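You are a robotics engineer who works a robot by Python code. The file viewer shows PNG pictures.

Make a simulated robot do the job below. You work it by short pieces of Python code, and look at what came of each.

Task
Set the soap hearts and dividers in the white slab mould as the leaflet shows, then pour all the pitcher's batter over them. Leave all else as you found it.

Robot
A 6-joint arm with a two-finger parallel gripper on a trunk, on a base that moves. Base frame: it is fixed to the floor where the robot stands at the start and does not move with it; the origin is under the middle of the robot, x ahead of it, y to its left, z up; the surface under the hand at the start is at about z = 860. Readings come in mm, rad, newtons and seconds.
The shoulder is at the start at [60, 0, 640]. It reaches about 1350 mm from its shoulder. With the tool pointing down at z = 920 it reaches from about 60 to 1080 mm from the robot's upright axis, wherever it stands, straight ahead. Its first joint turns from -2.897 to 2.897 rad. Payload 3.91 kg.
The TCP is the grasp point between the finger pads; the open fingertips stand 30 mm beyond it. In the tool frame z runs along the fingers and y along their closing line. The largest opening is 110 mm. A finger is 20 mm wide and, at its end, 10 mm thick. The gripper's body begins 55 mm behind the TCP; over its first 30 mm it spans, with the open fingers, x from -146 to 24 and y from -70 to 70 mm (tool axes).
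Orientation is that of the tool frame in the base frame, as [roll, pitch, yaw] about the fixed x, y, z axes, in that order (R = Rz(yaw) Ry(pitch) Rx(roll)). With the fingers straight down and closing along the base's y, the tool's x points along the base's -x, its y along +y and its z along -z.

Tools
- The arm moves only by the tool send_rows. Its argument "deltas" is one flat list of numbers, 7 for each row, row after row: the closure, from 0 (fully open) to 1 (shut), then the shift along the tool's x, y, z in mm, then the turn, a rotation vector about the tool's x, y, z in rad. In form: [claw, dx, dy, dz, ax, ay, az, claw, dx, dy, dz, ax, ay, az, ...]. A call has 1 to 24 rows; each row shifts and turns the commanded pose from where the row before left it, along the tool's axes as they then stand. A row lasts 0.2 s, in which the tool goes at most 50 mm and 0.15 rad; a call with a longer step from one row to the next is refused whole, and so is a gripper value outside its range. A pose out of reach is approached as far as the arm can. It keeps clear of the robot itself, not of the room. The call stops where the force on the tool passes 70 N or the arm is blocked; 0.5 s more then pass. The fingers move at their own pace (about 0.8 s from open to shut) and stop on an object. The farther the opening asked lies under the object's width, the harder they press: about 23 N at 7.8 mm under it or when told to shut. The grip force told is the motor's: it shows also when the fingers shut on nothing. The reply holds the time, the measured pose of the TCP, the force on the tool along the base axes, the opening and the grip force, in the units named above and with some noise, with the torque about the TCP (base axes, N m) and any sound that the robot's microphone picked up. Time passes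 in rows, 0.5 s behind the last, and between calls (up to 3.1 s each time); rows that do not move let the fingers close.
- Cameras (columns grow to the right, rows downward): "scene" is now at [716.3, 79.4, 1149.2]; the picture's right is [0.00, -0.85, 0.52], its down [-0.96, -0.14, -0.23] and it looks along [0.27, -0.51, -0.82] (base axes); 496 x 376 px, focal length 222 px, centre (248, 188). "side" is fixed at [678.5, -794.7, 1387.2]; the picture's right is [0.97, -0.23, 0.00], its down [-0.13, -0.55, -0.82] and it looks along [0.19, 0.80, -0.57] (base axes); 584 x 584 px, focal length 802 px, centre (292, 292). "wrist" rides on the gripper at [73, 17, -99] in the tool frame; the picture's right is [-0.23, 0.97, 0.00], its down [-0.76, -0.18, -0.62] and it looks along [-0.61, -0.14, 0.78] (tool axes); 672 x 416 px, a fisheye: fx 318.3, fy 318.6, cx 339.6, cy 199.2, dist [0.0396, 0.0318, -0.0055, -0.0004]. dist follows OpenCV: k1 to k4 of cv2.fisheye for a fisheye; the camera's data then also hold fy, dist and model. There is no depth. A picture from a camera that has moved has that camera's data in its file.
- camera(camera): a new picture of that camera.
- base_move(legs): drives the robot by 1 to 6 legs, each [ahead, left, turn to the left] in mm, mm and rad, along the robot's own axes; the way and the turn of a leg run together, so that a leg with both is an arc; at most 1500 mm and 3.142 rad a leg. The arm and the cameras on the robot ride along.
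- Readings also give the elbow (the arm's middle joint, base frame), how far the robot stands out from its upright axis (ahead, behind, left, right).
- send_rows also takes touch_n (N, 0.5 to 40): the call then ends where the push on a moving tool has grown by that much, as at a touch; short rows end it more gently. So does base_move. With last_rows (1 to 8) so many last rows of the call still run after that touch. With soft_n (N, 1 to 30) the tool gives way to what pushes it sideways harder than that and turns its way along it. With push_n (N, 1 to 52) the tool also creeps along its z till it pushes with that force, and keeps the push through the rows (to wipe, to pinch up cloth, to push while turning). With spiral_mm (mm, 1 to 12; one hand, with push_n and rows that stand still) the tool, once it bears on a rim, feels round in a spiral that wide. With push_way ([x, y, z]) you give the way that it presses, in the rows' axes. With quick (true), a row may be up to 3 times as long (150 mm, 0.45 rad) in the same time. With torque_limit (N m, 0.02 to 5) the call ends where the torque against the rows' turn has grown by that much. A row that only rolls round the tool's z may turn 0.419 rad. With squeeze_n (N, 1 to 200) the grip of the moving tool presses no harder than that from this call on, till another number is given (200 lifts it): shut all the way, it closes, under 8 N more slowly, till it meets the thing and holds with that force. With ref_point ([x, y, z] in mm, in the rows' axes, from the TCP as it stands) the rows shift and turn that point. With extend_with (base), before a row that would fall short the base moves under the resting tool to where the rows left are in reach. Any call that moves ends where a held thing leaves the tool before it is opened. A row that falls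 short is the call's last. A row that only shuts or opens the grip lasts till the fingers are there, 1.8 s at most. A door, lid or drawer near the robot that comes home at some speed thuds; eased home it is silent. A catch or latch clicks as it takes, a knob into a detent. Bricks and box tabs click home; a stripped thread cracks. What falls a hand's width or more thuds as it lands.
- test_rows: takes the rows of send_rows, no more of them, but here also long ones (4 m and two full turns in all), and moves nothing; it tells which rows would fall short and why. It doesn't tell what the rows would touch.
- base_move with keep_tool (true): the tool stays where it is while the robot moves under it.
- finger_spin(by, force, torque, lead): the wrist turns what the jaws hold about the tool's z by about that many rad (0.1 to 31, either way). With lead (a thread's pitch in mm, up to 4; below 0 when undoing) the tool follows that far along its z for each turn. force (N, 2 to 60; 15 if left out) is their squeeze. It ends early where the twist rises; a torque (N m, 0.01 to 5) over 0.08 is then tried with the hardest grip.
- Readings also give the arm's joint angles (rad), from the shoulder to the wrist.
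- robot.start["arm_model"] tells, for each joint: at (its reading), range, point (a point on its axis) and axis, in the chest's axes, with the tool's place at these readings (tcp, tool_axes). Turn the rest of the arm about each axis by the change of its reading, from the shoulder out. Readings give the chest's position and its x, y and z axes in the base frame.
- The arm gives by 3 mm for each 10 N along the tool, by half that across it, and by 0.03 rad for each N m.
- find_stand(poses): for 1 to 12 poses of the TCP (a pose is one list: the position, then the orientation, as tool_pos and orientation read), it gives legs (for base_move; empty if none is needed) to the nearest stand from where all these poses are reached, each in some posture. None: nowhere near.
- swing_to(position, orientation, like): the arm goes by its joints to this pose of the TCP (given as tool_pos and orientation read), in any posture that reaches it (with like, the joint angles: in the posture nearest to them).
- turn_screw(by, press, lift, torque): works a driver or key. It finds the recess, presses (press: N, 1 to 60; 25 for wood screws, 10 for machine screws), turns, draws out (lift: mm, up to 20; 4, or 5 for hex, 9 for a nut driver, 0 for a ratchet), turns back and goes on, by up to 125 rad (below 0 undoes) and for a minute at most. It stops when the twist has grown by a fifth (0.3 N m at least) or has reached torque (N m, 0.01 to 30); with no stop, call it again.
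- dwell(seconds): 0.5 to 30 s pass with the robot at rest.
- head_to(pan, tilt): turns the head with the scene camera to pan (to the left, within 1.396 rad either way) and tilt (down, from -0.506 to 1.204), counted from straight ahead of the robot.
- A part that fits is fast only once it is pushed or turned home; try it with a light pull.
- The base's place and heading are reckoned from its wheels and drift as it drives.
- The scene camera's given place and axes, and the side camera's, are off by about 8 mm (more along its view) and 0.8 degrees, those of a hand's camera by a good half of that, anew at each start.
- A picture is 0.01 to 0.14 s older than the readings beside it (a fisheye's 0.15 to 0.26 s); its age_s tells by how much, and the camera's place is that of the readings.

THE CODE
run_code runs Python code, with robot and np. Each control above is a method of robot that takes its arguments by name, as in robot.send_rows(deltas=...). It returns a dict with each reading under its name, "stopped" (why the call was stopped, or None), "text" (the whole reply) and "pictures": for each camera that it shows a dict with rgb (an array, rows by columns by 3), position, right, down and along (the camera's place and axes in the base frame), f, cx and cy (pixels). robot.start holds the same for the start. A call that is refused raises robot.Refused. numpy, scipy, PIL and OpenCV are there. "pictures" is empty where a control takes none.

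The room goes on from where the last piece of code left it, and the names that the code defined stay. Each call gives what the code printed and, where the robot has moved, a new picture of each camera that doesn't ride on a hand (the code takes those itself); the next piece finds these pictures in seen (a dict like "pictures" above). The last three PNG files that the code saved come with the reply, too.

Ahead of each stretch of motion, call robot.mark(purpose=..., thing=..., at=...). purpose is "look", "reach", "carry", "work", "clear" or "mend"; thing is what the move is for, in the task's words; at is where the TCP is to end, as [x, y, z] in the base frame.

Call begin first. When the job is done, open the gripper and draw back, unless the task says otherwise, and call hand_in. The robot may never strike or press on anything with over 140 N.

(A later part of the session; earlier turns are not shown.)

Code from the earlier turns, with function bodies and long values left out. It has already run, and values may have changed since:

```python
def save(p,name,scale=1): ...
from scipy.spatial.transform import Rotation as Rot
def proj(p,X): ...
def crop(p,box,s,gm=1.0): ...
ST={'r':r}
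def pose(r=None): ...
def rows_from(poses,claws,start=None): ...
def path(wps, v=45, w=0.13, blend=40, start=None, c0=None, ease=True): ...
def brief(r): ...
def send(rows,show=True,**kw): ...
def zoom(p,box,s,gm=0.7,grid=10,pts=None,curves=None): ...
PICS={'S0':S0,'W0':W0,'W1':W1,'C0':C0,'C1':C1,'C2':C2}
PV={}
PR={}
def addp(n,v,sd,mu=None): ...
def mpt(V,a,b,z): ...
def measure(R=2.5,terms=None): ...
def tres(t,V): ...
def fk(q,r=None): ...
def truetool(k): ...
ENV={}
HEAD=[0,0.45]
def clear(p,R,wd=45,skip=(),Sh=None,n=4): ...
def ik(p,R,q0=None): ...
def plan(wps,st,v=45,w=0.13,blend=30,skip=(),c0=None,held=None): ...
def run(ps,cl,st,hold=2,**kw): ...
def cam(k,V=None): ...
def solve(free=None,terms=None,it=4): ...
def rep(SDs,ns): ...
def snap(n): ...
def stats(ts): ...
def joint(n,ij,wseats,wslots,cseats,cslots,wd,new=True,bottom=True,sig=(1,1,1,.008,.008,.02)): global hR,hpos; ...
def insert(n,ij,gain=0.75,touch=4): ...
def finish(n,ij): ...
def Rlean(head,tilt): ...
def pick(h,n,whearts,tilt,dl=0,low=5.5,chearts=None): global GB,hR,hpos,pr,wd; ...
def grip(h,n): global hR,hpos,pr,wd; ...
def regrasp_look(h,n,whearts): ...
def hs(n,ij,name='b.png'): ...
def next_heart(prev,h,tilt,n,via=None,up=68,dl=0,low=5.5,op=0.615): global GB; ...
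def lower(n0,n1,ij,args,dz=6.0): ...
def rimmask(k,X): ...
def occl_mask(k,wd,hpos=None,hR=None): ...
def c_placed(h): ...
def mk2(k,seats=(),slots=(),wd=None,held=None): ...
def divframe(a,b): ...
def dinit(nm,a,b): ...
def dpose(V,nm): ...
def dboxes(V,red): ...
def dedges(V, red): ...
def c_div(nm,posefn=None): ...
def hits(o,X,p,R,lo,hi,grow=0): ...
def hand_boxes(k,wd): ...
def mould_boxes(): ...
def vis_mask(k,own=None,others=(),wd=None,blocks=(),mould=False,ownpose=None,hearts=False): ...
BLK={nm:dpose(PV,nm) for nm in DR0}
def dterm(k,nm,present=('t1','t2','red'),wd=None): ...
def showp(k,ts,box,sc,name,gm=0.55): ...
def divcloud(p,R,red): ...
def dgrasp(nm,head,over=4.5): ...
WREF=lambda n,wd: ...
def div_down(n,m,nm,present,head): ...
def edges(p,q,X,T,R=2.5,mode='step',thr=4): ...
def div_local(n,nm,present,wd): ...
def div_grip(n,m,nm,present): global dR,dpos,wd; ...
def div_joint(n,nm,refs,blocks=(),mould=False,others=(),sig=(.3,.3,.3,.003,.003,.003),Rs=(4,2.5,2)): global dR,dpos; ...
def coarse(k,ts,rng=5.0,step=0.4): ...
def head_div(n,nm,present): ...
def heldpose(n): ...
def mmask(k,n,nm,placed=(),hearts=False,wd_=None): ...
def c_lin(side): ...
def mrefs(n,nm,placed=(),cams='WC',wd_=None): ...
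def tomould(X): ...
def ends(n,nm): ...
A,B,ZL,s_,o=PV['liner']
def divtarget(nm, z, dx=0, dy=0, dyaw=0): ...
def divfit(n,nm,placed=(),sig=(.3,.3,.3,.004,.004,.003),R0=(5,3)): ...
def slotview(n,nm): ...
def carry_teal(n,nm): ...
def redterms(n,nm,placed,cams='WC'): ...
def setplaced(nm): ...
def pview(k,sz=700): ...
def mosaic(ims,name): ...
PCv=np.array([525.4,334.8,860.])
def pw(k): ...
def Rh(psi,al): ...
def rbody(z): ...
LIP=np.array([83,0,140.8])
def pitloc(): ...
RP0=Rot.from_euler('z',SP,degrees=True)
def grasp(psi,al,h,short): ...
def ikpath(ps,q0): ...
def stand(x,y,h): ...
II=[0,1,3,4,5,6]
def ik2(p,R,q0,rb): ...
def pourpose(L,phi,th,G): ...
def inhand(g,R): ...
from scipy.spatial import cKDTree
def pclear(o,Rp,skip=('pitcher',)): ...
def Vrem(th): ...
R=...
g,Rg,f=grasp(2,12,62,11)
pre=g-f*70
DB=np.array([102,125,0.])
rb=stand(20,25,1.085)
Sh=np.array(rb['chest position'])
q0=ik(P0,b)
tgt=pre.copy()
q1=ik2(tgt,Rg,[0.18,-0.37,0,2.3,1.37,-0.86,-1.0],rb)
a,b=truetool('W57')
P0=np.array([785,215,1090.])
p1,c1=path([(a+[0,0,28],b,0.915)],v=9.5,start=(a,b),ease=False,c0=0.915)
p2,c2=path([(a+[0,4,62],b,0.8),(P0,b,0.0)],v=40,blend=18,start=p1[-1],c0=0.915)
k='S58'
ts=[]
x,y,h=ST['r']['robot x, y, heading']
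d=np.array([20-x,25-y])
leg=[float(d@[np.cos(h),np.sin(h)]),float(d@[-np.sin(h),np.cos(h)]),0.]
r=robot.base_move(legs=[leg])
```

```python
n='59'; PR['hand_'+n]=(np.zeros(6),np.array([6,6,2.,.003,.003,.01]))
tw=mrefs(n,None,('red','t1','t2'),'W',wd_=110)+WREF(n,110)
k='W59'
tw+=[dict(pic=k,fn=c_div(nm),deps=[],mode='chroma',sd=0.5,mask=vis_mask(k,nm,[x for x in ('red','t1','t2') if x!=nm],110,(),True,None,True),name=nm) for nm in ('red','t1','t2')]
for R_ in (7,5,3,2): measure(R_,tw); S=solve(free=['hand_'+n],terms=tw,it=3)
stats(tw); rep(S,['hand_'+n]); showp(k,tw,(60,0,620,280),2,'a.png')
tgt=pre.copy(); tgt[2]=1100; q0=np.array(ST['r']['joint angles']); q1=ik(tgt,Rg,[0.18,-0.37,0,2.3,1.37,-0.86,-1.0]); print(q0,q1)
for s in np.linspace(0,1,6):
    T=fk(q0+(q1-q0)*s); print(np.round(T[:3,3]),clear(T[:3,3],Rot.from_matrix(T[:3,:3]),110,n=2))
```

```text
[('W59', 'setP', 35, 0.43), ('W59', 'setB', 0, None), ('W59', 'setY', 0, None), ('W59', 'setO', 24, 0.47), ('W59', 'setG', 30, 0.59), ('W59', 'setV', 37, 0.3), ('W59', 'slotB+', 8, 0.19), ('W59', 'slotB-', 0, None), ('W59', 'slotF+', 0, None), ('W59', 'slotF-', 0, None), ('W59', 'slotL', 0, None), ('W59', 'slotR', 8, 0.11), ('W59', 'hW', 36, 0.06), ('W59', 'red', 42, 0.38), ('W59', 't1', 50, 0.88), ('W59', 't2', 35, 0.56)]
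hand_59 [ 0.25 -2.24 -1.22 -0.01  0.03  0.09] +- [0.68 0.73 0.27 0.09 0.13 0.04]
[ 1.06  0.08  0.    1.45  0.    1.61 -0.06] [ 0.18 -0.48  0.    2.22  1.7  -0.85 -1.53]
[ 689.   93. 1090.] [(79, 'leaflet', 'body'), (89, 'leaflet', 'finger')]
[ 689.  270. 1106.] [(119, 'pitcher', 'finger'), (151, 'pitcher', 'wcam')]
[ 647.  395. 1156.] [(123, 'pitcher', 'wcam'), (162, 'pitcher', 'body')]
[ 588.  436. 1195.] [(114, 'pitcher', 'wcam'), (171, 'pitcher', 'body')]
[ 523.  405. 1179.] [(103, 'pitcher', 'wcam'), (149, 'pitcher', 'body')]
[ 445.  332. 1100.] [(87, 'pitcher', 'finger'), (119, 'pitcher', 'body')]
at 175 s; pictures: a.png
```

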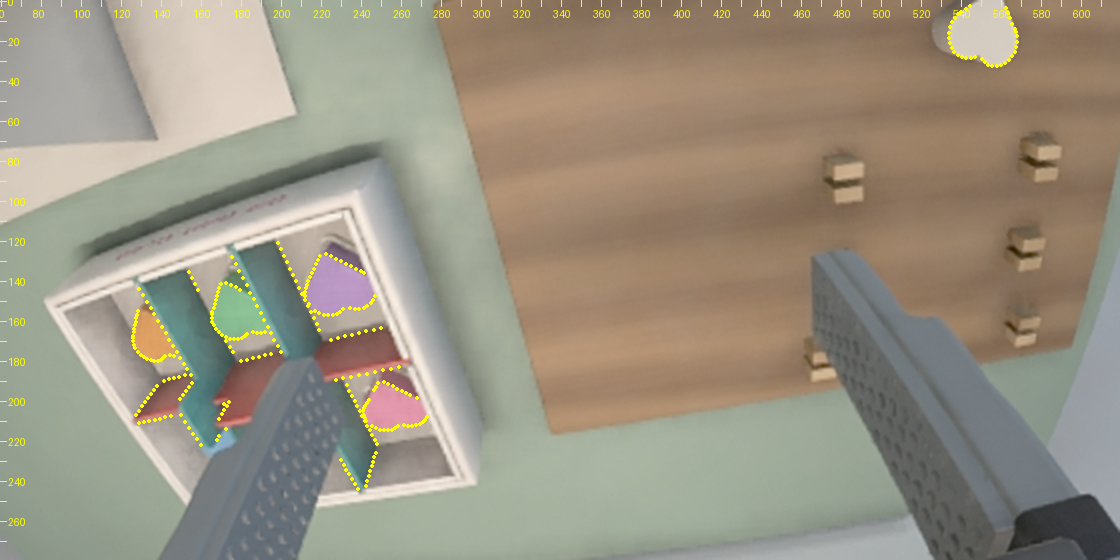

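```python
r=robot.swing_to(position=[float(x) for x in tgt],orientation=[float(x) for x in Rg.as_euler('xyz')],like=[float(x) for x in q1]); ST['r']=r; brief(r)
snap('60'); print(truetool('W60')[0],np.degrees((truetool('W60')[1]*Rg.inv()).as_rotvec()))
save(PICS['W60'],'a.png',1.2); save(PICS['C60'],'b.png',1.5)
```

```text
{'time_s': 180.1, 'stopped': None, 'tool_pos': [445.1, 332.8, 1100.3], 'orientation': [3.139, 1.363, -3.111], 'contact_force': [0.1, 0.2, -0.3], 'moment': [-0.01, -0.01, 0.01], 'width': 109.9, 'gripper_force': 0.1}
    ['joint angles: [0.188, -0.48, 0.0, 2.215, 1.705, -0.846, -1.534]', 'elbow: [-99.6, -100.3, 1187.9]']
[ 439.85  331.26 1098.81] [ 0.18 -0.21 -0.26]
at 180 s; pictures: scene, side, a.png, b.png
```

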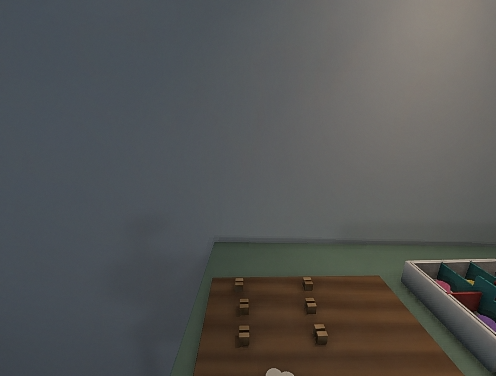

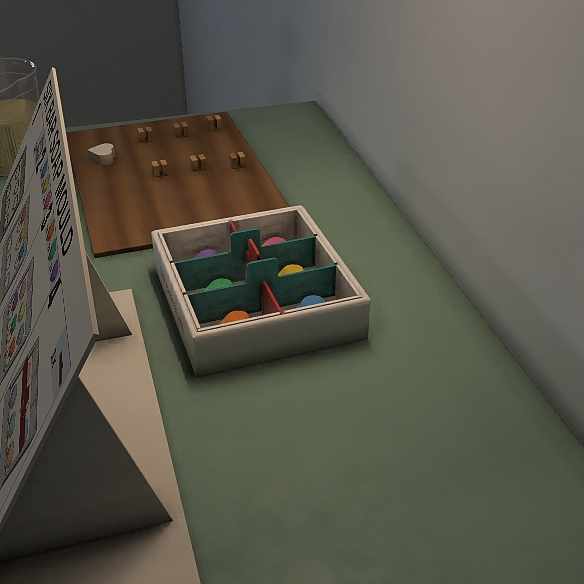

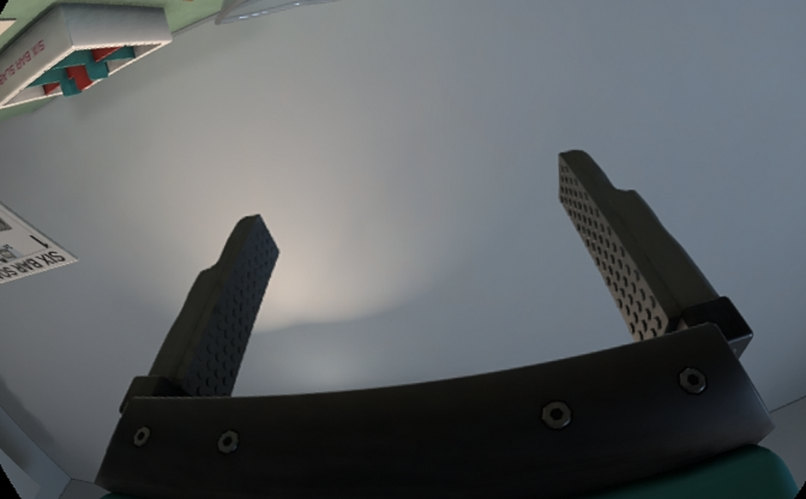

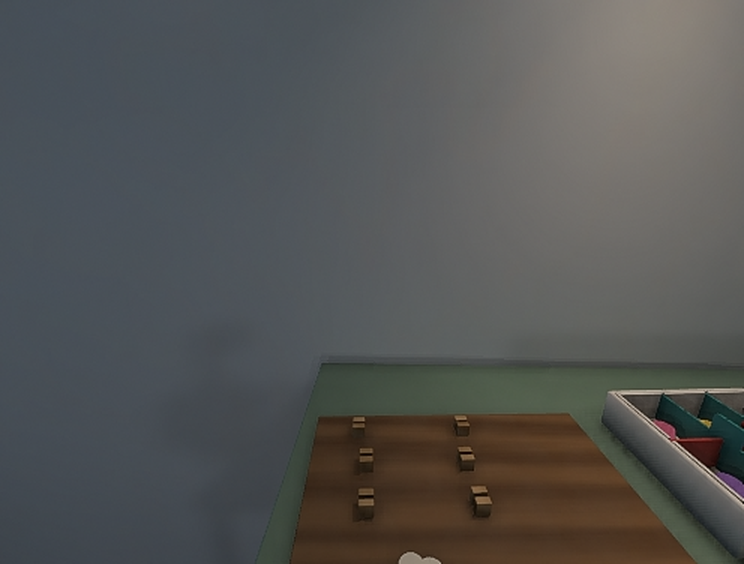

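```python
r=robot.head_to(pan=0.0,tilt=-0.25); ST['r']=r; HEAD[:]=[0,-0.25]; print(r['head pan, tilt'])
st=truetool('W60'); ps,cl,m=plan([(pre+[0,2,0],Rg,0)],st,v=36,c0=0)
t=robot.test_rows(deltas=[float(x) for row in rows_from(ps,cl,start=st) for x in row]); print(t['text'])
if m>15:
    r=run(ps,cl,st); snap('61'); save(PICS['W61'],'a.png',1.6); save(PICS['C61'],'b.png',1.5)
```

```text
[0.0, -0.25]
rows 6 clear [(22, 3, 'pitcher', 'finger'), (48, 5, 'pitcher', 'head'), (71, 5, 'table', 'body'), (75, 3, 'pitcher', 'body'), (106, 5, 'table', 'wcam'), (138, 1, 'pitcher', 'wcam')]
   q min [ 0.18 -0.48  0.    2.25  1.37 -0.86 -1.47] max [ 0.18 -0.37  0.    2.49  1.67 -0.85 -1.04] step [0.   0.03 0.   0.06 0.07 0.01 0.1 ]
every row is in reach
{'time_s': 183.0, 'stopped': None, 'tool_pos': [448.6, 333.4, 924.3], 'orientation': [3.132, 1.359, -3.109], 'contact_force': [0.0, -0.1, -0.3], 'moment': [0.01, -0.03, -0.02], 'width': 109.9, 'gripper_force': 0.1}
    ['mean force: [-0.02, -0.29, -0.66]', 'joint angles: [0.201, -0.38, 0.0, 2.487, 1.365, -0.838, -1.035]', 'elbow: [-65.7, -58.1, 1209.8]', "joints allow a turn about the tool's z of: [4.014, -1.92]"]
   true [445.16 333.63 923.53] err [ 0.47 -0.35 -0.75] [0.13 0.15 0.18]
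at 183 s; pictures: scene, side, a.png, b.png
```

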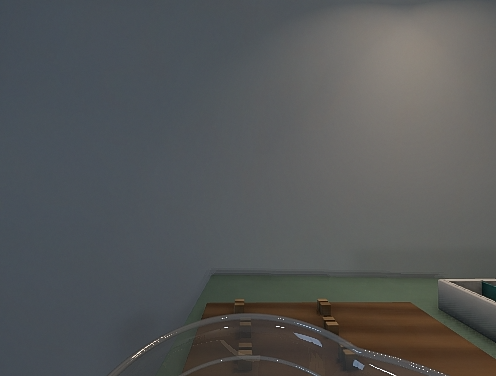

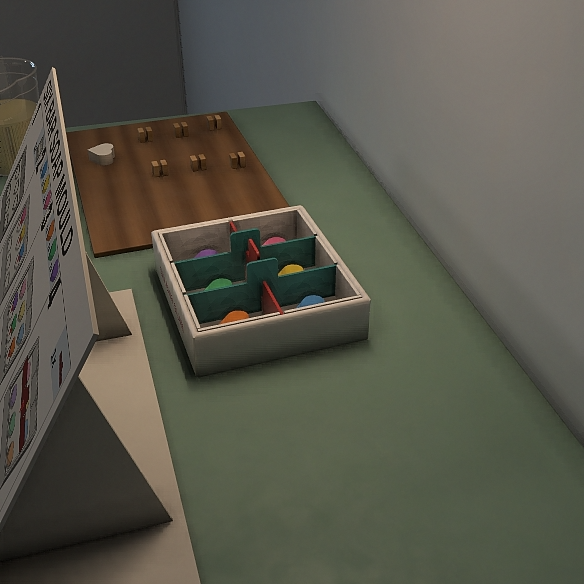

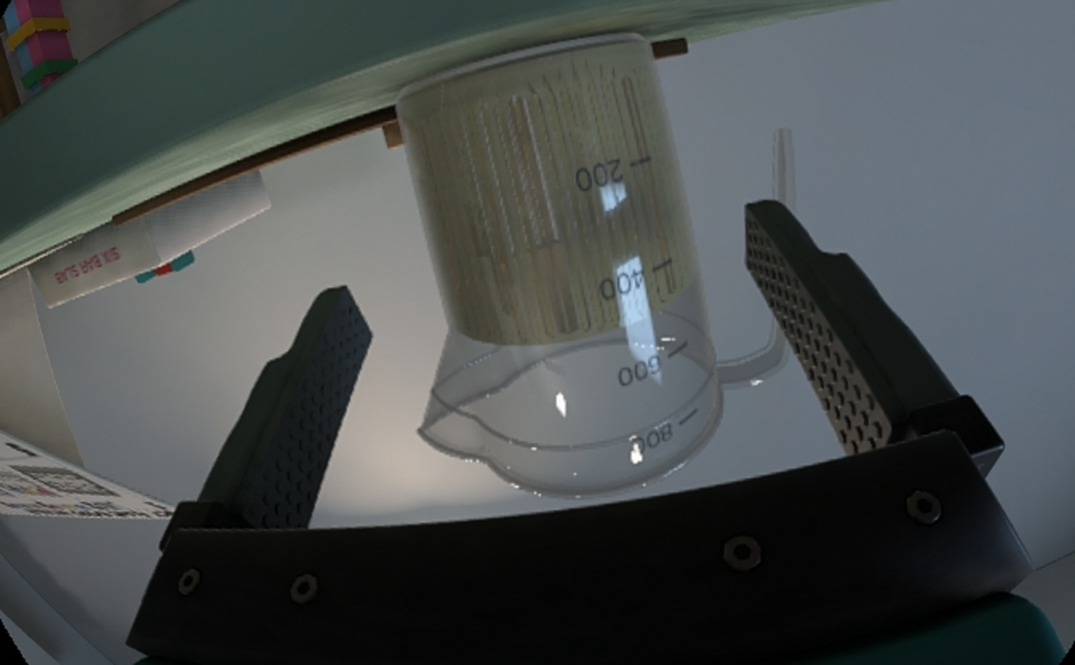

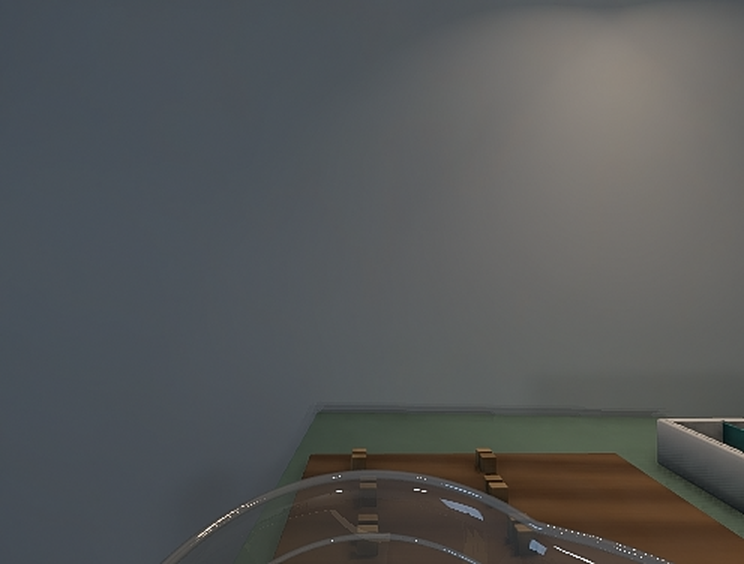

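```python
addp('pit',[525.4,334.8,860,0,0,0],[8,8,1.5,.002,.002,.1]); addp('pshape',[44,53.5,140.4],[2,1.5,1.0])
def ppose(V): return V['pit'][:3],Rot.from_rotvec(V['pit'][3:])*RP0
def c_pside(V,q,pf=None):
    o,R=(pf or ppose)(V); r0,r1,H=V['pshape']; c=R.inv().apply(q['position']-o); D=np.hypot(*c[:2]); a0=np.arctan2(c[1],c[0]); k_=(r1-r0)/H; rc=r0+k_*c[2]; da=np.arccos(np.clip(rc/D,-1,1)); X=[];T=[]
    for sg in (1,-1):
        a_=a0+sg*da; spout=abs((a_+np.pi)%(2*np.pi)-np.pi)<0.9
        for z in np.linspace(8,72 if spout else 118,18): X.append(((r0+k_*z)*np.cos(a_),(r0+k_*z)*np.sin(a_),z)); T.append((k_*np.cos(a_),k_*np.sin(a_),1))
    return R.apply(X)+o,R.apply(T)
def c_prim(V,q,pf=None,z=None,near=True):
    o,R=(pf or ppose)(V); r0,r1,H=V['pshape']; z=H if z is None else z; rr=r0+(r1-r0)*z/H; c=R.inv().apply(q['position']-o); a0=np.arctan2(c[1],c[0]); A=a0+np.linspace(-1.1,1.1,30)
    ok=np.abs((A+np.pi)%(2*np.pi)-np.pi)>(0.75 if z>80 else -1)
    return R.apply(np.c_[rr*np.cos(A),rr*np.sin(A),0*A+z])+o,R.apply(np.c_[-np.sin(A),np.cos(A),0*A]),ok
k='W61'; q=cam(k)
pts=np.r_[proj(q,c_pside(PV,q)[0]),proj(q,c_prim(PV,q)[0]),proj(q,c_prim(PV,q,z=0)[0]),proj(q,RP0.apply([LIP,[-87,0,36],[-81,0,120]])+PCv)]
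zoom(PICS[k],(220,0,540,330),3.2,0.6,pts=pts).save('a.png')
```

```text
at 183 s; pictures: a.png
```

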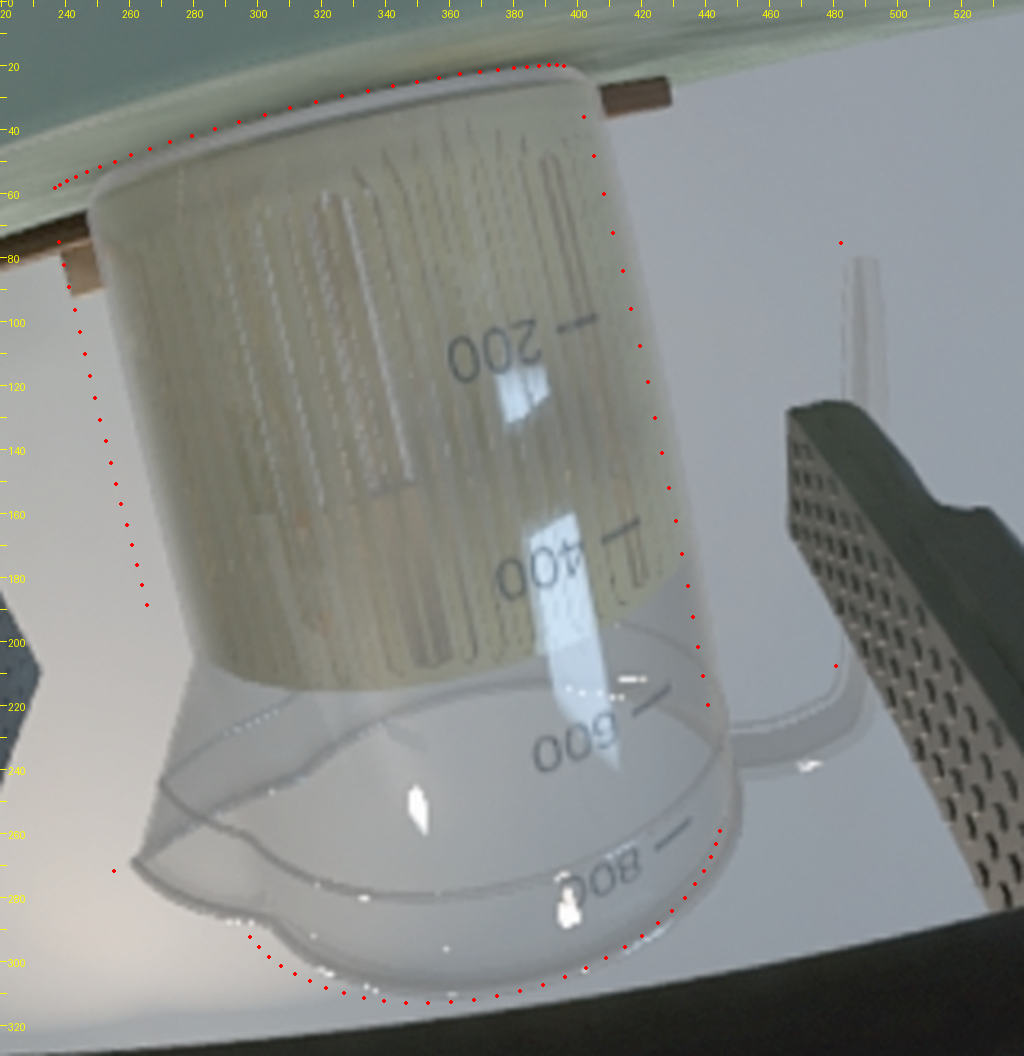

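```python
PV['pit'][:2]=[528,339.5]
tp=[dict(pic=k,fn=c_pside,deps=['pit','pshape'],mode='step',sd=0.5,mask=None,name='side'),dict(pic=k,fn=c_prim,deps=['pit','pshape'],mode='step',sd=0.7,mask=None,name='rim'),
    dict(pic=k,fn=lambda V,q:c_prim(V,q,z=1)[:2]+(np.abs(np.arange(30)-14.5)<8,),deps=['pit','pshape'],mode='step',sd=1.5,mask=None,name='base'),
    dict(pic=k,fn=lambda V,q:((ppose(V)[1].apply(LIP)+ppose(V)[0])[None],),deps=['pit'],uv=np.array([260.5,269.]),sd=1.0,name='lip')]
for R_ in (5,3,2): measure(R_,tp[:3]); S=solve(free=['pit','pshape'],terms=tp,it=3)
stats(tp[:3]); print(PV['pit'],S['pit'],PV['pshape'],S['pshape'],tres(tp[3],PV))
q=cam(k); o,R=ppose(PV)
pts=np.r_[proj(q,c_pside(PV,q)[0]),proj(q,c_prim(PV,q)[0]),proj(q,c_prim(PV,q,z=0)[0]),proj(q,R.apply([LIP,[-87,0,36],[-81,0,120]])+o)]
zoom(PICS[k],(220,0,540,330),3.2,0.6,pts=pts).save('a.png')
A=np.radians(np.arange(40,321,5)); q=cam('C61'); zoom(PICS['C61'],(80,260,496,376),3,0.6,pts=proj(q,R.apply(np.c_[PV['pshape'][1]*np.cos(A),PV['pshape'][1]*np.sin(A),0*A+PV['pshape'][2]])+o)).save('b.png')
```

```text
Traceback (most recent call last):
  File "code123", line 5, in <module>
    for R_ in (5,3,2): measure(R_,tp[:3]); S=solve(free=['pit','pshape'],terms=tp,it=3)
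                                             ~~~~~^^^^^^^^^^^^^^^^^^^^^^^^^^^^^^^^^^^^^
  File "code40", line 29, in solve
    r0=tres(t,PV)
  File "code17", line 46, in tres
    if 'uv' in t: return (proj(q,t['fn'](V,q))[0]-t['uv'])/t['sd']
                          ~~~~^^^^^^^^^^^^^^^^
  File "code2", line 19, in proj
    r=np.hypot(c[:,0],c[:,1]); t=np.arctan2(r,c[:,2]); k=p['dist']
                      ~^^^^^
IndexError: index 1 is out of bounds for axis 1 with size 1
at 183 s; pictures: none, as the robot has not moved
```

```python
tp[3]['fn']=lambda V,q:ppose(V)[1].apply(LIP)+ppose(V)[0]
for R_ in (5,3,2): measure(R_,tp[:3]); S=solve(free=['pit','pshape'],terms=tp,it=3)
stats(tp[:3]); print(PV['pit'],S['pit'],PV['pshape'],S['pshape'],tres(tp[3],PV))
q=cam(k); o,R=ppose(PV)
pts=np.r_[proj(q,c_pside(PV,q)[0]),proj(q,c_prim(PV,q)[0]),proj(q,c_prim(PV,q,z=0)[0]),proj(q,R.apply([LIP,[-87,0,36],[-81,0,120]])+o)]
zoom(PICS[k],(220,0,540,330),3.2,0.6,pts=pts).save('a.png')
A=np.radians(np.arange(40,321,5)); q=cam('C61'); zoom(PICS['C61'],(80,260,496,376),3,0.6,pts=proj(q,R.apply(np.c_[PV['pshape'][1]*np.cos(A),PV['pshape'][1]*np.sin(A),0*A+PV['pshape'][2]])+o)).save('b.png')
```

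```text
[('W61', 'side', 35, 0.27), ('W61', 'rim', 21, 0.34), ('W61', 'base', 16, 0.08)]
[525.71 339.23 859.42   0.    -0.     0.01] [1.28 0.13 0.19 0.   0.   0.02] [ 42.84  52.43 140.7 ] [0.33 0.53 0.93] [0.18 0.09]
at 183 s; pictures: a.png, b.png
```

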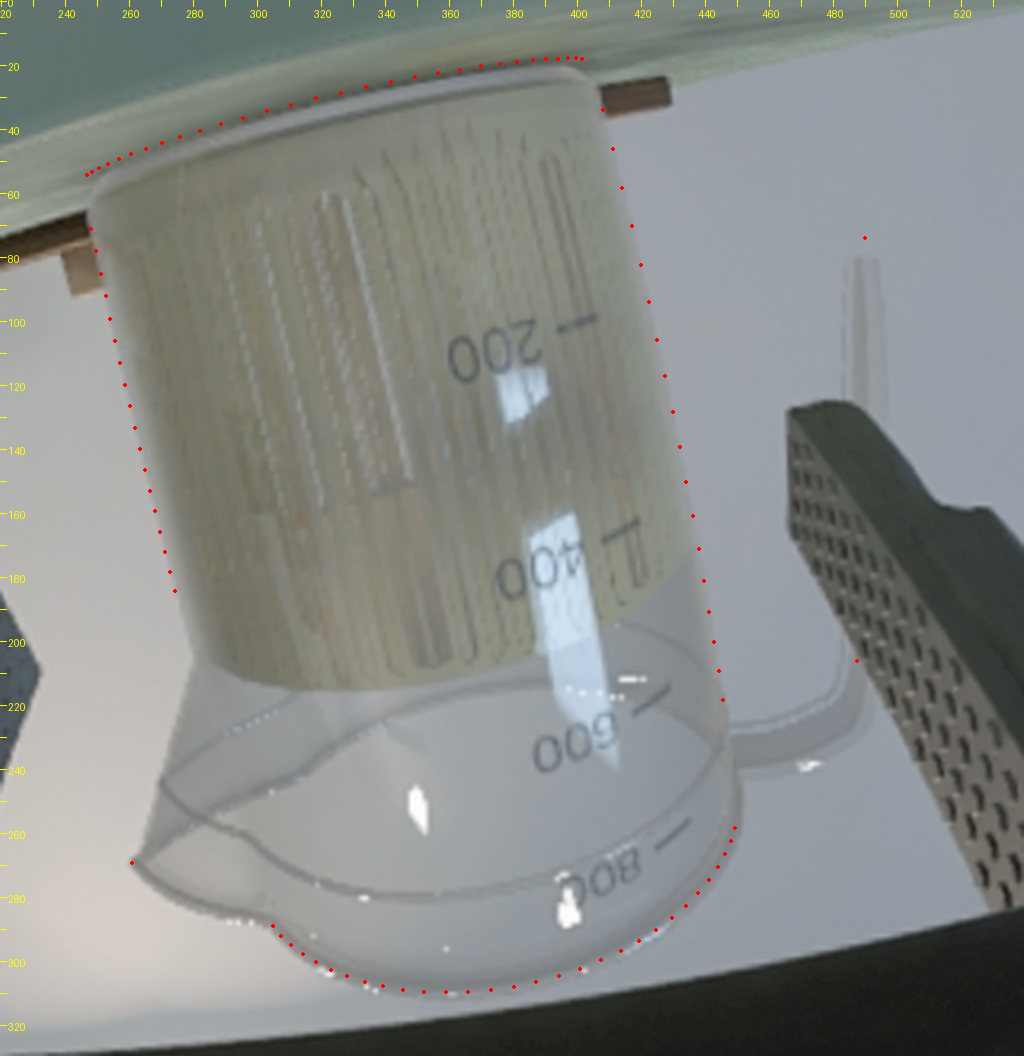

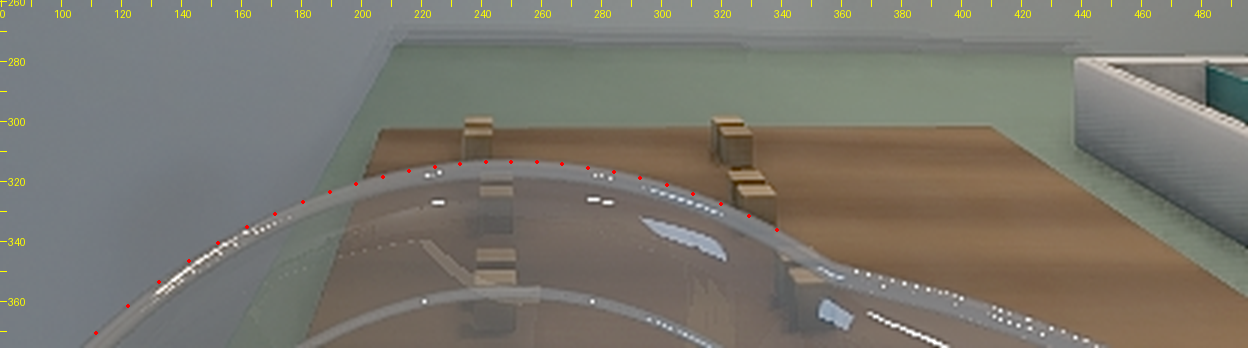

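```python
def rbody(z): return np.interp(z,[0,140.7],[42.9,52.6])
PL=pitloc(); PCv=PV['pit'][:3].copy(); RP0=ppose(PV)[1]; PV['pit'][3:]=0; PR['pit']=(PV['pit'].copy(),PR['pit'][1]); ENV['pitcher']=RP0.apply(PL)+PCv
SP=np.degrees(RP0.as_rotvec()[2]); print(SP)
g,Rg,f=grasp(SP+90,12,62,12); st=truetool('W61'); ps,cl,m=plan([(g-f*52,Rg,0),(g,Rg,0)],st,v=5,blend=3,c0=0)
print(clear(g,Rg,110,n=6))
robot.mark(purpose='reach',thing='pitcher',at=[float(x) for x in g])
r=run(ps,cl,st,touch_n=4); snap('62'); k='W62'
def pfit(k,pf=None,free=('pit',),Rs=(5,3,2)):
    m0=vis_mask(k,None,(),ST['r']['width'])
    tp=[dict(pic=k,fn=lambda V,q:c_pside(V,q,pf),deps=list(free),mode='step',sd=0.5,mask=m0,name='side'),dict(pic=k,fn=lambda V,q:c_prim(V,q,pf),deps=list(free),mode='step',sd=0.7,mask=m0,name='rim')]
    for R_ in Rs: measure(R_,tp); S=solve(free=list(free),terms=tp,it=3)
    stats(tp); return tp,S
PR['pit']=(PV['pit'].copy(),np.array([3,3,2,.002,.002,.002]))
tp,S=pfit(k); a,b=truetool(k); print(PV['pit'],S['pit'],'axis in tool',b.inv().apply(PV['pit'][:3]+[0,0,62]-a))
showp(k,tp,(120,0,620,330),2.2,'a.png'); save(PICS['C62'],'b.png',1.5)
```

```text
-87.18557497356323
rows 15 clear [(7, 10, 'pitcher', 'finger'), (8, 14, 'pitcher', 'body'), (37, 13, 'pitcher', 'head'), (39, 14, 'table', 'wcam'), (49, 9, 'table', 'body'), (75, 14, 'pitcher', 'wcam')]
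   q min [ 0.19 -0.37  0.    2.42  1.23 -0.85 -1.03] max [ 0.33 -0.28  0.    2.49  1.36 -0.74 -0.95] step [0.01 0.01 0.   0.01 0.01 0.01 0.01]
[(7, 'pitcher', 'finger'), (8, 'pitcher', 'body'), (37, 'pitcher', 'head'), (39, 'table', 'wcam'), (49, 'table', 'body'), (75, 'pitcher', 'wcam')]
{'time_s': 187.0, 'stopped': None, 'tool_pos': [516.5, 338.8, 925.5], 'orientation': [-3.1, 1.354, -3.052], 'contact_force': [0.5, 0.7, 0.5], 'moment': [0.02, 0.04, 0.03], 'width': 109.9, 'gripper_force': 0.0}
    ['mean force: [0.13, 0.08, 0.06]', 'joint angles: [0.339, -0.283, 0.0, 2.414, 1.236, -0.726, -0.967]', 'elbow: [-45.3, -1.5, 1222.3]', "joints allow a turn about the tool's z of: [3.84, -1.92]"]
   true [512.99 338.78 923.78] err [-1.    0.12 -0.13] [-0.4   0.18 -0.12]
[('W62', 'side', 29, 0.19), ('W62', 'rim', 0, None)]
[525.46 339.61 859.4   -0.     0.    -0.  ] [0.37 0.09 1.99 0.   0.   0.  ] axis in tool [-0.31  0.26 12.72]
at 187 s; pictures: scene, side, a.png, b.png
```

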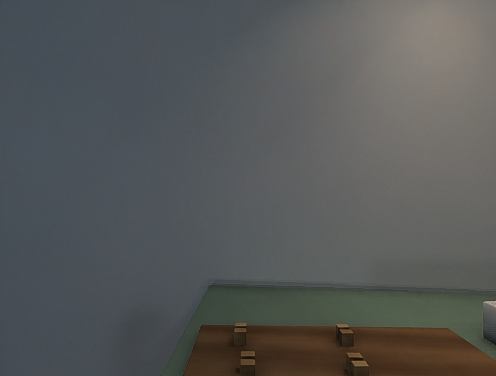

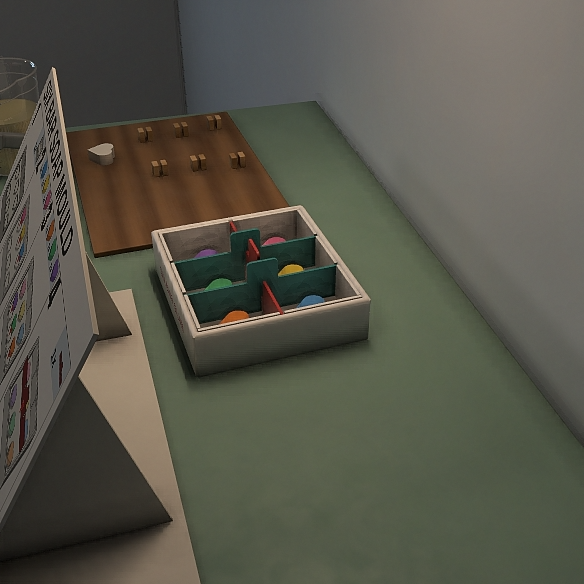

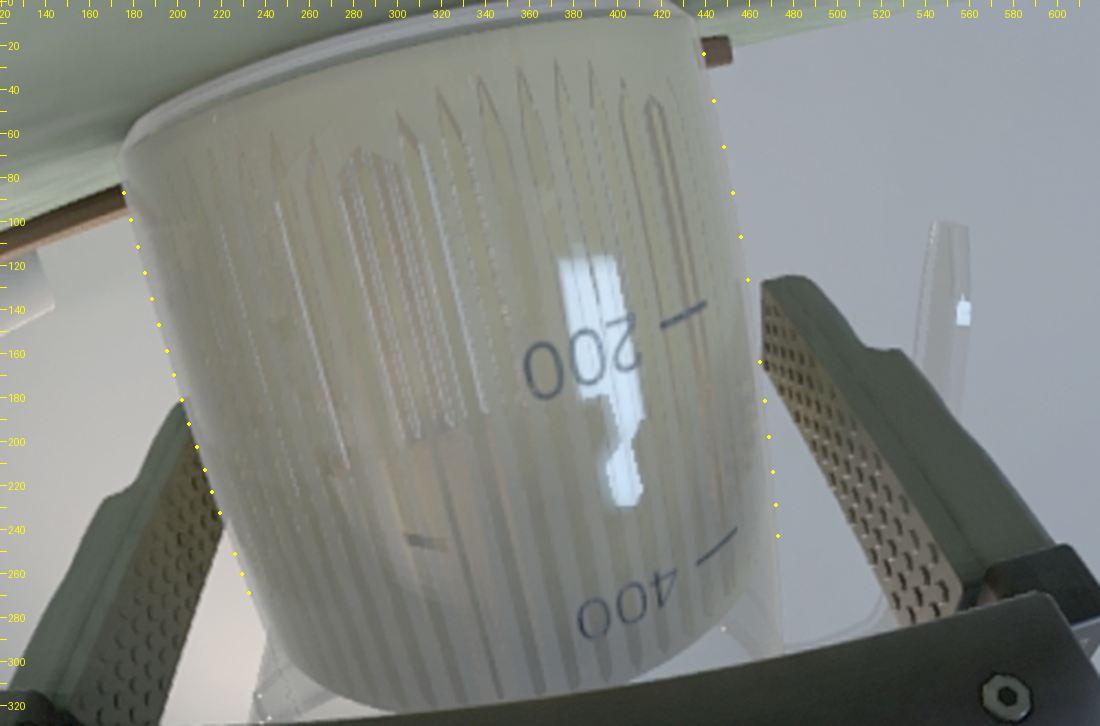

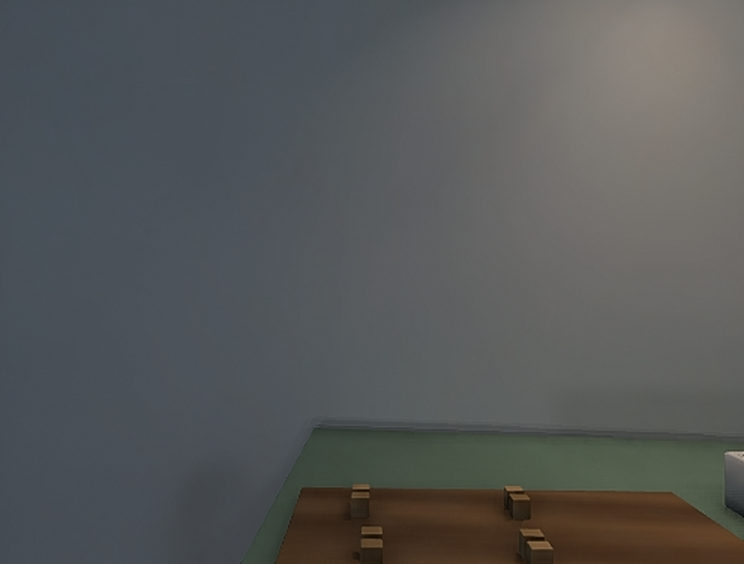

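```python
r=send([[0.17,0,0,0,0,0,0],[1,0,0,0,0,0,0],[1,0,0,0,0,0,0]],squeeze_n=200); snap('63')
tp,S=pfit('W63'); a,b=truetool('W63'); o,R=ppose(PV); G=(R.inv().apply(a-o),R.inv()*b); GRIP0=(a.copy(),b); print('G',G[0],'axis in tool',b.inv().apply(o+[0,0,62]-a)); READ0=pose()
if 88<r['width']<98:
    robot.mark(purpose='carry',thing='pitcher',at=[860.,40.,990.])
    ps=[(a+[0,0,z],b) for z in (2,6,12,18,22)]
    r=send(rows_from(ps,[1]*5,start=(a,b))+[[1,0,0,0,0,0,0]]*4); snap('64')
    mosaic([crop(PICS['W63'],(120,0,620,330),1.5,0.7),crop(PICS['W64'],(120,0,620,330),1.5,0.7)],'a.png')
```

```text
{'time_s': 188.0, 'stopped': None, 'tool_pos': [516.1, 338.5, 925.6], 'orientation': [-3.118, 1.363, -3.066], 'contact_force': [1.7, 2.4, 0.8], 'moment': [0.11, -0.07, 0.02], 'width': 91.8, 'gripper_force': 22.5}
    ['mean force: [0.63, 0.61, 0.91]', 'joint angles: [0.339, -0.283, 0.0, 2.417, 1.22, -0.73, -0.949]', 'elbow: [-43.2, -3.6, 1222.2]', "joints allow a turn about the tool's z of: [3.84, -1.92]"]
[('W63', 'side', 18, 0.16), ('W63', 'rim', 0, None)]
G [  0.3  -13.65  64.22] axis in tool [-0.61  0.26 13.79]
{'time_s': 189.9, 'stopped': None, 'tool_pos': [517.7, 339.7, 947.9], 'orientation': [-3.111, 1.362, -3.06], 'contact_force': [0.1, 0.3, -6.0], 'moment': [-0.01, 0.06, 0.02], 'width': 92.1, 'gripper_force': 22.3}
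    ['mean force: [-0.28, -0.12, -5.54]', 'joint angles: [0.339, -0.302, 0.0, 2.386, 1.278, -0.712, -1.026]', 'elbow: [-50.4, -8.3, 1218.4]', "joints allow a turn about the tool's z of: [4.014, -1.92]"]
at 190 s; pictures: scene, side, a.png
```

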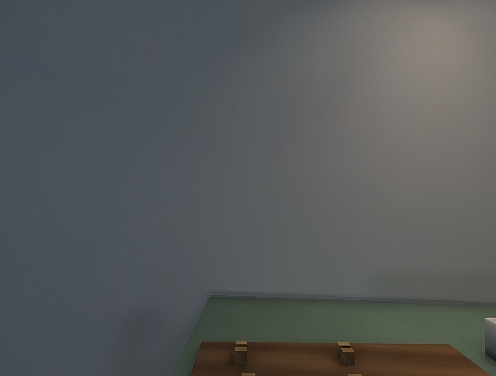

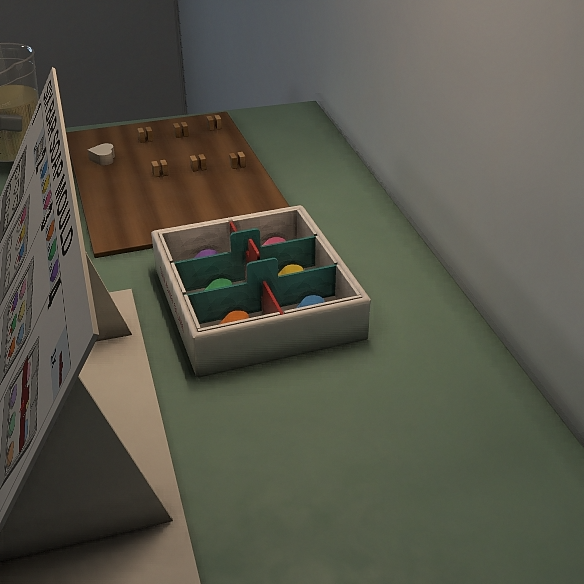

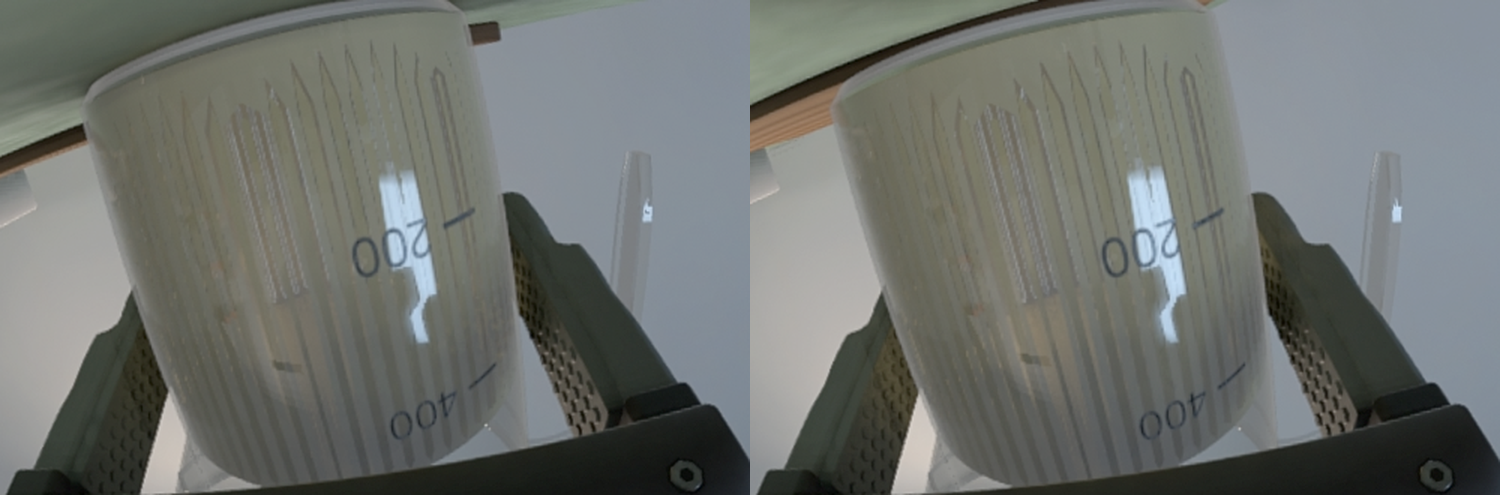

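```python
gx,gy=np.meshgrid(np.arange(546,885,10.),np.arange(40,455,10.)); BRD=np.c_[gx.ravel(),gy.ravel(),np.full(gx.size,868.4)]
for nm,(p,R) in BLK.items():
    s_=74 if nm=='red' else 63; BRD=np.r_[BRD,R.apply([[sg*s_+a_,b_,17] for sg in (1,-1) for a_ in (-8,8) for b_ in (-11,0,11)])+p]
ENV['board']=BRD; KD={k_:cKDTree(v) for k_,v in ENV.items()}
def pclear(o,Rp):
    P=Rp.apply(PL)+o; out=[(round(float(P[:,2].min()-860)),'table','jug')]
    for k_ in KD:
        if k_ not in ('pitcher','table'): out.append((round(float(KD[k_].query(P)[0].min())),k_,'jug'))
    return sorted(out)[:2]
def allclear(w): return sorted(pclear(w[2],w[3])+clear(w[0],w[1],92,('pitcher',),n=3))[:3]
CELL=[(1,1),(1,0),(1,-1),(-1,-1),(-1,0),(-1,1)]; TS=[34,42,46.4,50.5,55,63,105]
for phi in (-140,-150):
  print(phi)
  for c,(i,j) in enumerate(CELL):
    for th in (TS[c],TS[c+1]):
        for z in range(945,1020,3):
            w=pourpose(mpt(PV,41.5*i+8,63*j+6,z),phi,th,G); ac=allclear(w)
            if ac[0][0]>=14: break
        print(' ',(i,j),th,z,ac,np.round(ik(w[0],w[1],[1.1,0.1,0,1.9,1.5,-0.7,-0.3])[II],2))
```

```text
-140
  (1, 1) 34 975 [(14, 'mould', 'finger'), (21, 'table', 'jug'), (23, 'board', 'wcam')] [ 0.91  0.29  1.74  1.43 -0.92 -0.52]
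  (1, 1) 42 960 [(14, 'mould', 'finger'), (22, 'table', 'jug'), (25, 'mould', 'jug')] [ 0.92  0.29  1.75  1.39 -0.91 -0.35]
  (1, 0) 42 984 [(16, 'mould', 'body'), (21, 'mould', 'finger'), (34, 'mould', 'jug')] [ 1.    0.27  1.73  1.37 -0.82 -0.38]
  (1, 0) 46.4 975 [(14, 'mould', 'body'), (18, 'mould', 'finger'), (35, 'mould', 'jug')] [ 1.01  0.27  1.74  1.35 -0.82 -0.29]
  (1, -1) 46.4 975 [(15, 'mould', 'body'), (19, 'mould', 'finger'), (22, 't1', 'body')] [ 1.09  0.27  1.73  1.29 -0.74 -0.26]
  (1, -1) 50.5 969 [(14, 'mould', 'body'), (18, 'mould', 'finger'), (23, 't1', 'body')] [ 1.1   0.27  1.74  1.27 -0.73 -0.17]
  (-1, -1) 50.5 987 [(15, 'mould', 'jug'), (18, 'red', 'finger'), (18, 't1', 'jug')] [ 1.11  0.13  1.89  1.25 -0.73 -0.15]
  (-1, -1) 55 978 [(16, 'mould', 'jug'), (16, 't1', 'finger'), (17, 'red', 'finger')] [ 1.11  0.13  1.9   1.21 -0.72 -0.05]
  (-1, 0) 55 978 [(16, 'mould', 'jug'), (30, 'mould', 'body'), (30, 't1', 'finger')] [ 1.01  0.12  1.9   1.28 -0.81 -0.09]
  (-1, 0) 63 957 [(14, 'mould', 'jug'), (23, 'mould', 'body'), (24, 't1', 'finger')] [ 1.02  0.12  1.93  1.22 -0.81  0.11]
  (-1, 1) 63 945 [(15, 'mould', 'finger'), (25, 'mould', 'jug'), (36, 'red', 'finger')] [ 0.92  0.13  1.94  1.27 -0.9   0.1 ]
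  (-1, 1) 105 945 [(31, 'leaflet', 'head'), (37, 't1', 'jug'), (40, 'mould', 'jug')] [ 0.97  0.03  1.99  1.11 -0.91  0.89]
-150
  (1, 1) 34 981 [(14, 'mould', 'finger'), (17, 'wall', 'jug'), (27, 'table', 'jug')] [ 0.91  0.35  1.64  1.54 -1.08 -0.58]
  (1, 1) 42 963 [(14, 'mould', 'finger'), (19, 'wall', 'jug'), (25, 'table', 'jug')] [ 0.91  0.35  1.66  1.5  -1.06 -0.42]
  (1, 0) 42 984 [(16, 'mould', 'body'), (18, 'wall', 'jug'), (24, 'mould', 'finger')] [ 1.    0.33  1.64  1.49 -0.98 -0.45]
  (1, 0) 46.4 978 [(16, 'mould', 'body'), (20, 'wall', 'jug'), (24, 'mould', 'finger')] [ 1.    0.33  1.64  1.47 -0.98 -0.36]
  (1, -1) 46.4 978 [(16, 'mould', 'body'), (19, 'wall', 'jug'), (22, 't1', 'body')] [ 1.08  0.33  1.64  1.43 -0.9  -0.35]
  (1, -1) 50.5 972 [(16, 'mould', 'body'), (20, 'wall', 'jug'), (24, 'mould', 'finger')] [ 1.08  0.33  1.65  1.41 -0.89 -0.27]
  (-1, -1) 50.5 987 [(14, 'mould', 'jug'), (15, 't1', 'body'), (20, 't1', 'finger')] [ 1.09  0.19  1.81  1.38 -0.89 -0.23]
  (-1, -1) 55 978 [(14, 't1', 'body'), (16, 'mould', 'jug'), (17, 't1', 'finger')] [ 1.09  0.19  1.82  1.36 -0.89 -0.14]
  (-1, 0) 55 978 [(16, 'mould', 'jug'), (27, 't1', 'finger'), (28, 'mould', 'body')] [ 1.    0.18  1.82  1.41 -0.97 -0.15]
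  (-1, 0) 63 957 [(15, 'mould', 'jug'), (20, 'mould', 'body'), (20, 't1', 'finger')] [ 1.    0.18  1.85  1.36 -0.97  0.03]
  (-1, 1) 63 948 [(16, 'mould', 'finger'), (16, 'mould', 'jug'), (38, 'red', 'finger')] [ 0.91  0.19  1.85  1.4  -1.05  0.03]
  (-1, 1) 105 945 [(37, 't1', 'jug'), (40, 'mould', 'jug'), (43, 'leaflet', 'head')] [ 0.94  0.09  1.93  1.24 -1.08  0.8 ]
at 190 s; pictures: none, as the robot has not moved
```

```python
from scipy.interpolate import PchipInterpolator
PHI=-140; BACK=np.array([np.cos(np.radians(PHI+180)),np.sin(np.radians(PHI+180)),0])
def pstate(a,b):
    Rp=b*G[1].inv(); o=a-Rp.apply(G[0]); e=Rp.as_euler('ZYX',degrees=True); ex=Rp.apply([0,1,0]); phi=np.degrees(np.arctan2(ex[1],ex[0]))-90; phi=(phi+270)%360-270
    up=Rp.apply([0,0,1]); th=np.degrees(np.arctan2(up@[np.cos(np.radians(phi)),np.sin(np.radians(phi)),0],up[2]))
    return np.r_[o+Rp.apply(LIP),phi,th]
def spath(keys,n,ramp=0.25):
    K=np.array(keys,float); W=[pourpose(k_[:3],k_[3],k_[4],G) for k_ in K]
    L=np.r_[0,np.cumsum([np.linalg.norm(W[i+1][0]-W[i][0])+150*(W[i].__getitem__(1).inv()*W[i+1][1]).magnitude()+1e-3 for i in range(len(K)-1)])]
    f_=PchipInterpolator(L/L[-1],K) if len(K)>2 else (lambda s:K[0]+(K[1]-K[0])*s)
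    t=(np.arange(n)+.5)/n; sp=np.sin(np.pi/2*np.minimum(1,np.minimum(t,1-t)/ramp))**1.2; s=np.cumsum(sp)/sp.sum()
    return [pourpose(k_[:3],k_[3],k_[4],G) for k_ in (f_(min(x,1)) for x in s)]
def wcheck(W,every=1):
    ac=sorted(allclear(w)[0]+(i,) for i,w in enumerate(W) if i%every==0 or i==len(W)-1); qs=ikpath([w[:2] for w in W],np.array(ST['r']['joint angles']))
    print('n',len(W),'clear',ac[:5]); print('  q',qs.min(0)[II],qs.max(0)[II],'step',np.abs(np.diff(qs,axis=0)).max().round(3),'tcp step',max(np.linalg.norm(W[i+1][0]-W[i][0]) for i in range(len(W)-1)).round(1)); return ac[0][0]
st=truetool('W64'); s0=pstate(*st); print(s0)
L1=mpt(PV,41.5,63,0)+12*BACK
keys=[s0,np.r_[s0[:2]+[4,-2],1060,s0[3],0],[600,200,1078,-101,0],[740,70,1070,-125,6],[L1[0]-6,L1[1]+14,1025,-138,20],[L1[0],L1[1],998,PHI,27]]
W=spath(keys,30,0.2); wcheck(W)
for w in W[::3]: print(np.round(w[0]),np.round(w[2]),allclear(w))
```

```text
[ 530.97  256.95 1024.21  -87.24   -0.27]
n 30 clear [(17, 'board', 'jug', 0), (19, 'mould', 'finger', 29), (20, 'mould', 'finger', 28), (23, 'mould', 'finger', 27), (28, 'board', 'jug', 1)]
  q [ 0.33 -0.33  1.72  1.29 -0.94 -1.17] [ 0.91  0.29  2.39  1.51 -0.7  -0.68] step 0.061 tcp step 24.9
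[513. 339. 950.] [527. 339. 886.] [(17, 'board', 'jug'), (26, 'table', 'jug'), (45, 'table', 'wcam')]
[520. 336. 986.] [533. 337. 922.] [(53, 'board', 'jug'), (62, 'table', 'jug'), (62, 'table', 'wcam')]
[568. 307. 999.] [581. 306. 935.] [(50, 'hW', 'jug'), (64, 'table', 'wcam'), (67, 'board', 'jug')]
[ 624.  269. 1001.] [637. 266. 937.] [(52, 'hW', 'jug'), (63, 'board', 'wcam'), (66, 'board', 'jug')]
[ 675.  231. 1002.] [689. 227. 938.] [(53, 'board', 'jug'), (56, 'hW', 'jug'), (59, 'board', 'wcam')]
[ 727.  192. 1002.] [741. 189. 938.] [(44, 'hW', 'wcam'), (54, 'board', 'jug'), (59, 'board', 'wcam')]
[ 778.  154. 1002.] [793. 152. 939.] [(48, 'board', 'wcam'), (57, 'hW', 'wcam'), (64, 'board', 'jug')]
[833. 118. 998.] [851. 118. 935.] [(43, 'board', 'wcam'), (59, 'board', 'jug'), (61, 'mould', 'jug')]
[883.  85. 987.] [906.  88. 925.] [(35, 'mould', 'jug'), (39, 'board', 'wcam'), (43, 'mould', 'finger')]
[905.  64. 972.] [935.  71. 913.] [(23, 'mould', 'finger'), (29, 'mould', 'jug'), (31, 'board', 'wcam')]
at 190 s; pictures: none, as the robot has not moved
```

```python
W=spath(keys,24,0.25); m=wcheck(W,2)
rows=rows_from([w[:2] for w in W],[1]*24,start=st)
t=robot.test_rows(deltas=[float(x) for row in rows for x in row]); print(t['text'])
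if m>12 and 'every row' in t['text']:
    robot.mark(purpose='carry',thing='pitcher',at=[float(x) for x in W[-1][0]])
    r=send(rows); snap('65'); print(pstate(*truetool('W65')))
    save(PICS['W65'],'a.png',1.6); crop(PICS['S65'],(130,60,500,400),2.8,0.8).save('c.png')
```

```text
n 24 clear [(18, 'board', 'jug', 0), (19, 'mould', 'finger', 23), (20, 'mould', 'finger', 22), (31, 'mould', 'jug', 20), (39, 'mould', 'jug', 18)]
  q [ 0.33 -0.33  1.72  1.29 -0.94 -1.17] [ 0.91  0.29  2.39  1.51 -0.7  -0.68] step 0.074 tcp step 31.8
every row is in reach
{'time_s': 195.9, 'stopped': None, 'tool_pos': [913.3, 61.6, 965.6], 'orientation': [1.962, 1.063, 1.137], 'contact_force': [-0.1, 0.1, -5.3], 'moment': [0.05, 0.05, -0.05], 'width': 92.2, 'gripper_force': 22.4}
    ['joint angles: [0.915, 0.288, 0.0, 1.714, 1.478, -0.929, -0.689]', 'elbow: [255.5, 115.6, 1195.1]', "joints allow a turn about the tool's z of: [3.665, -2.269]"]
[ 834.8   -16.11  996.57 -140.2    26.94]
at 196 s; pictures: scene, side, a.png, c.png
```

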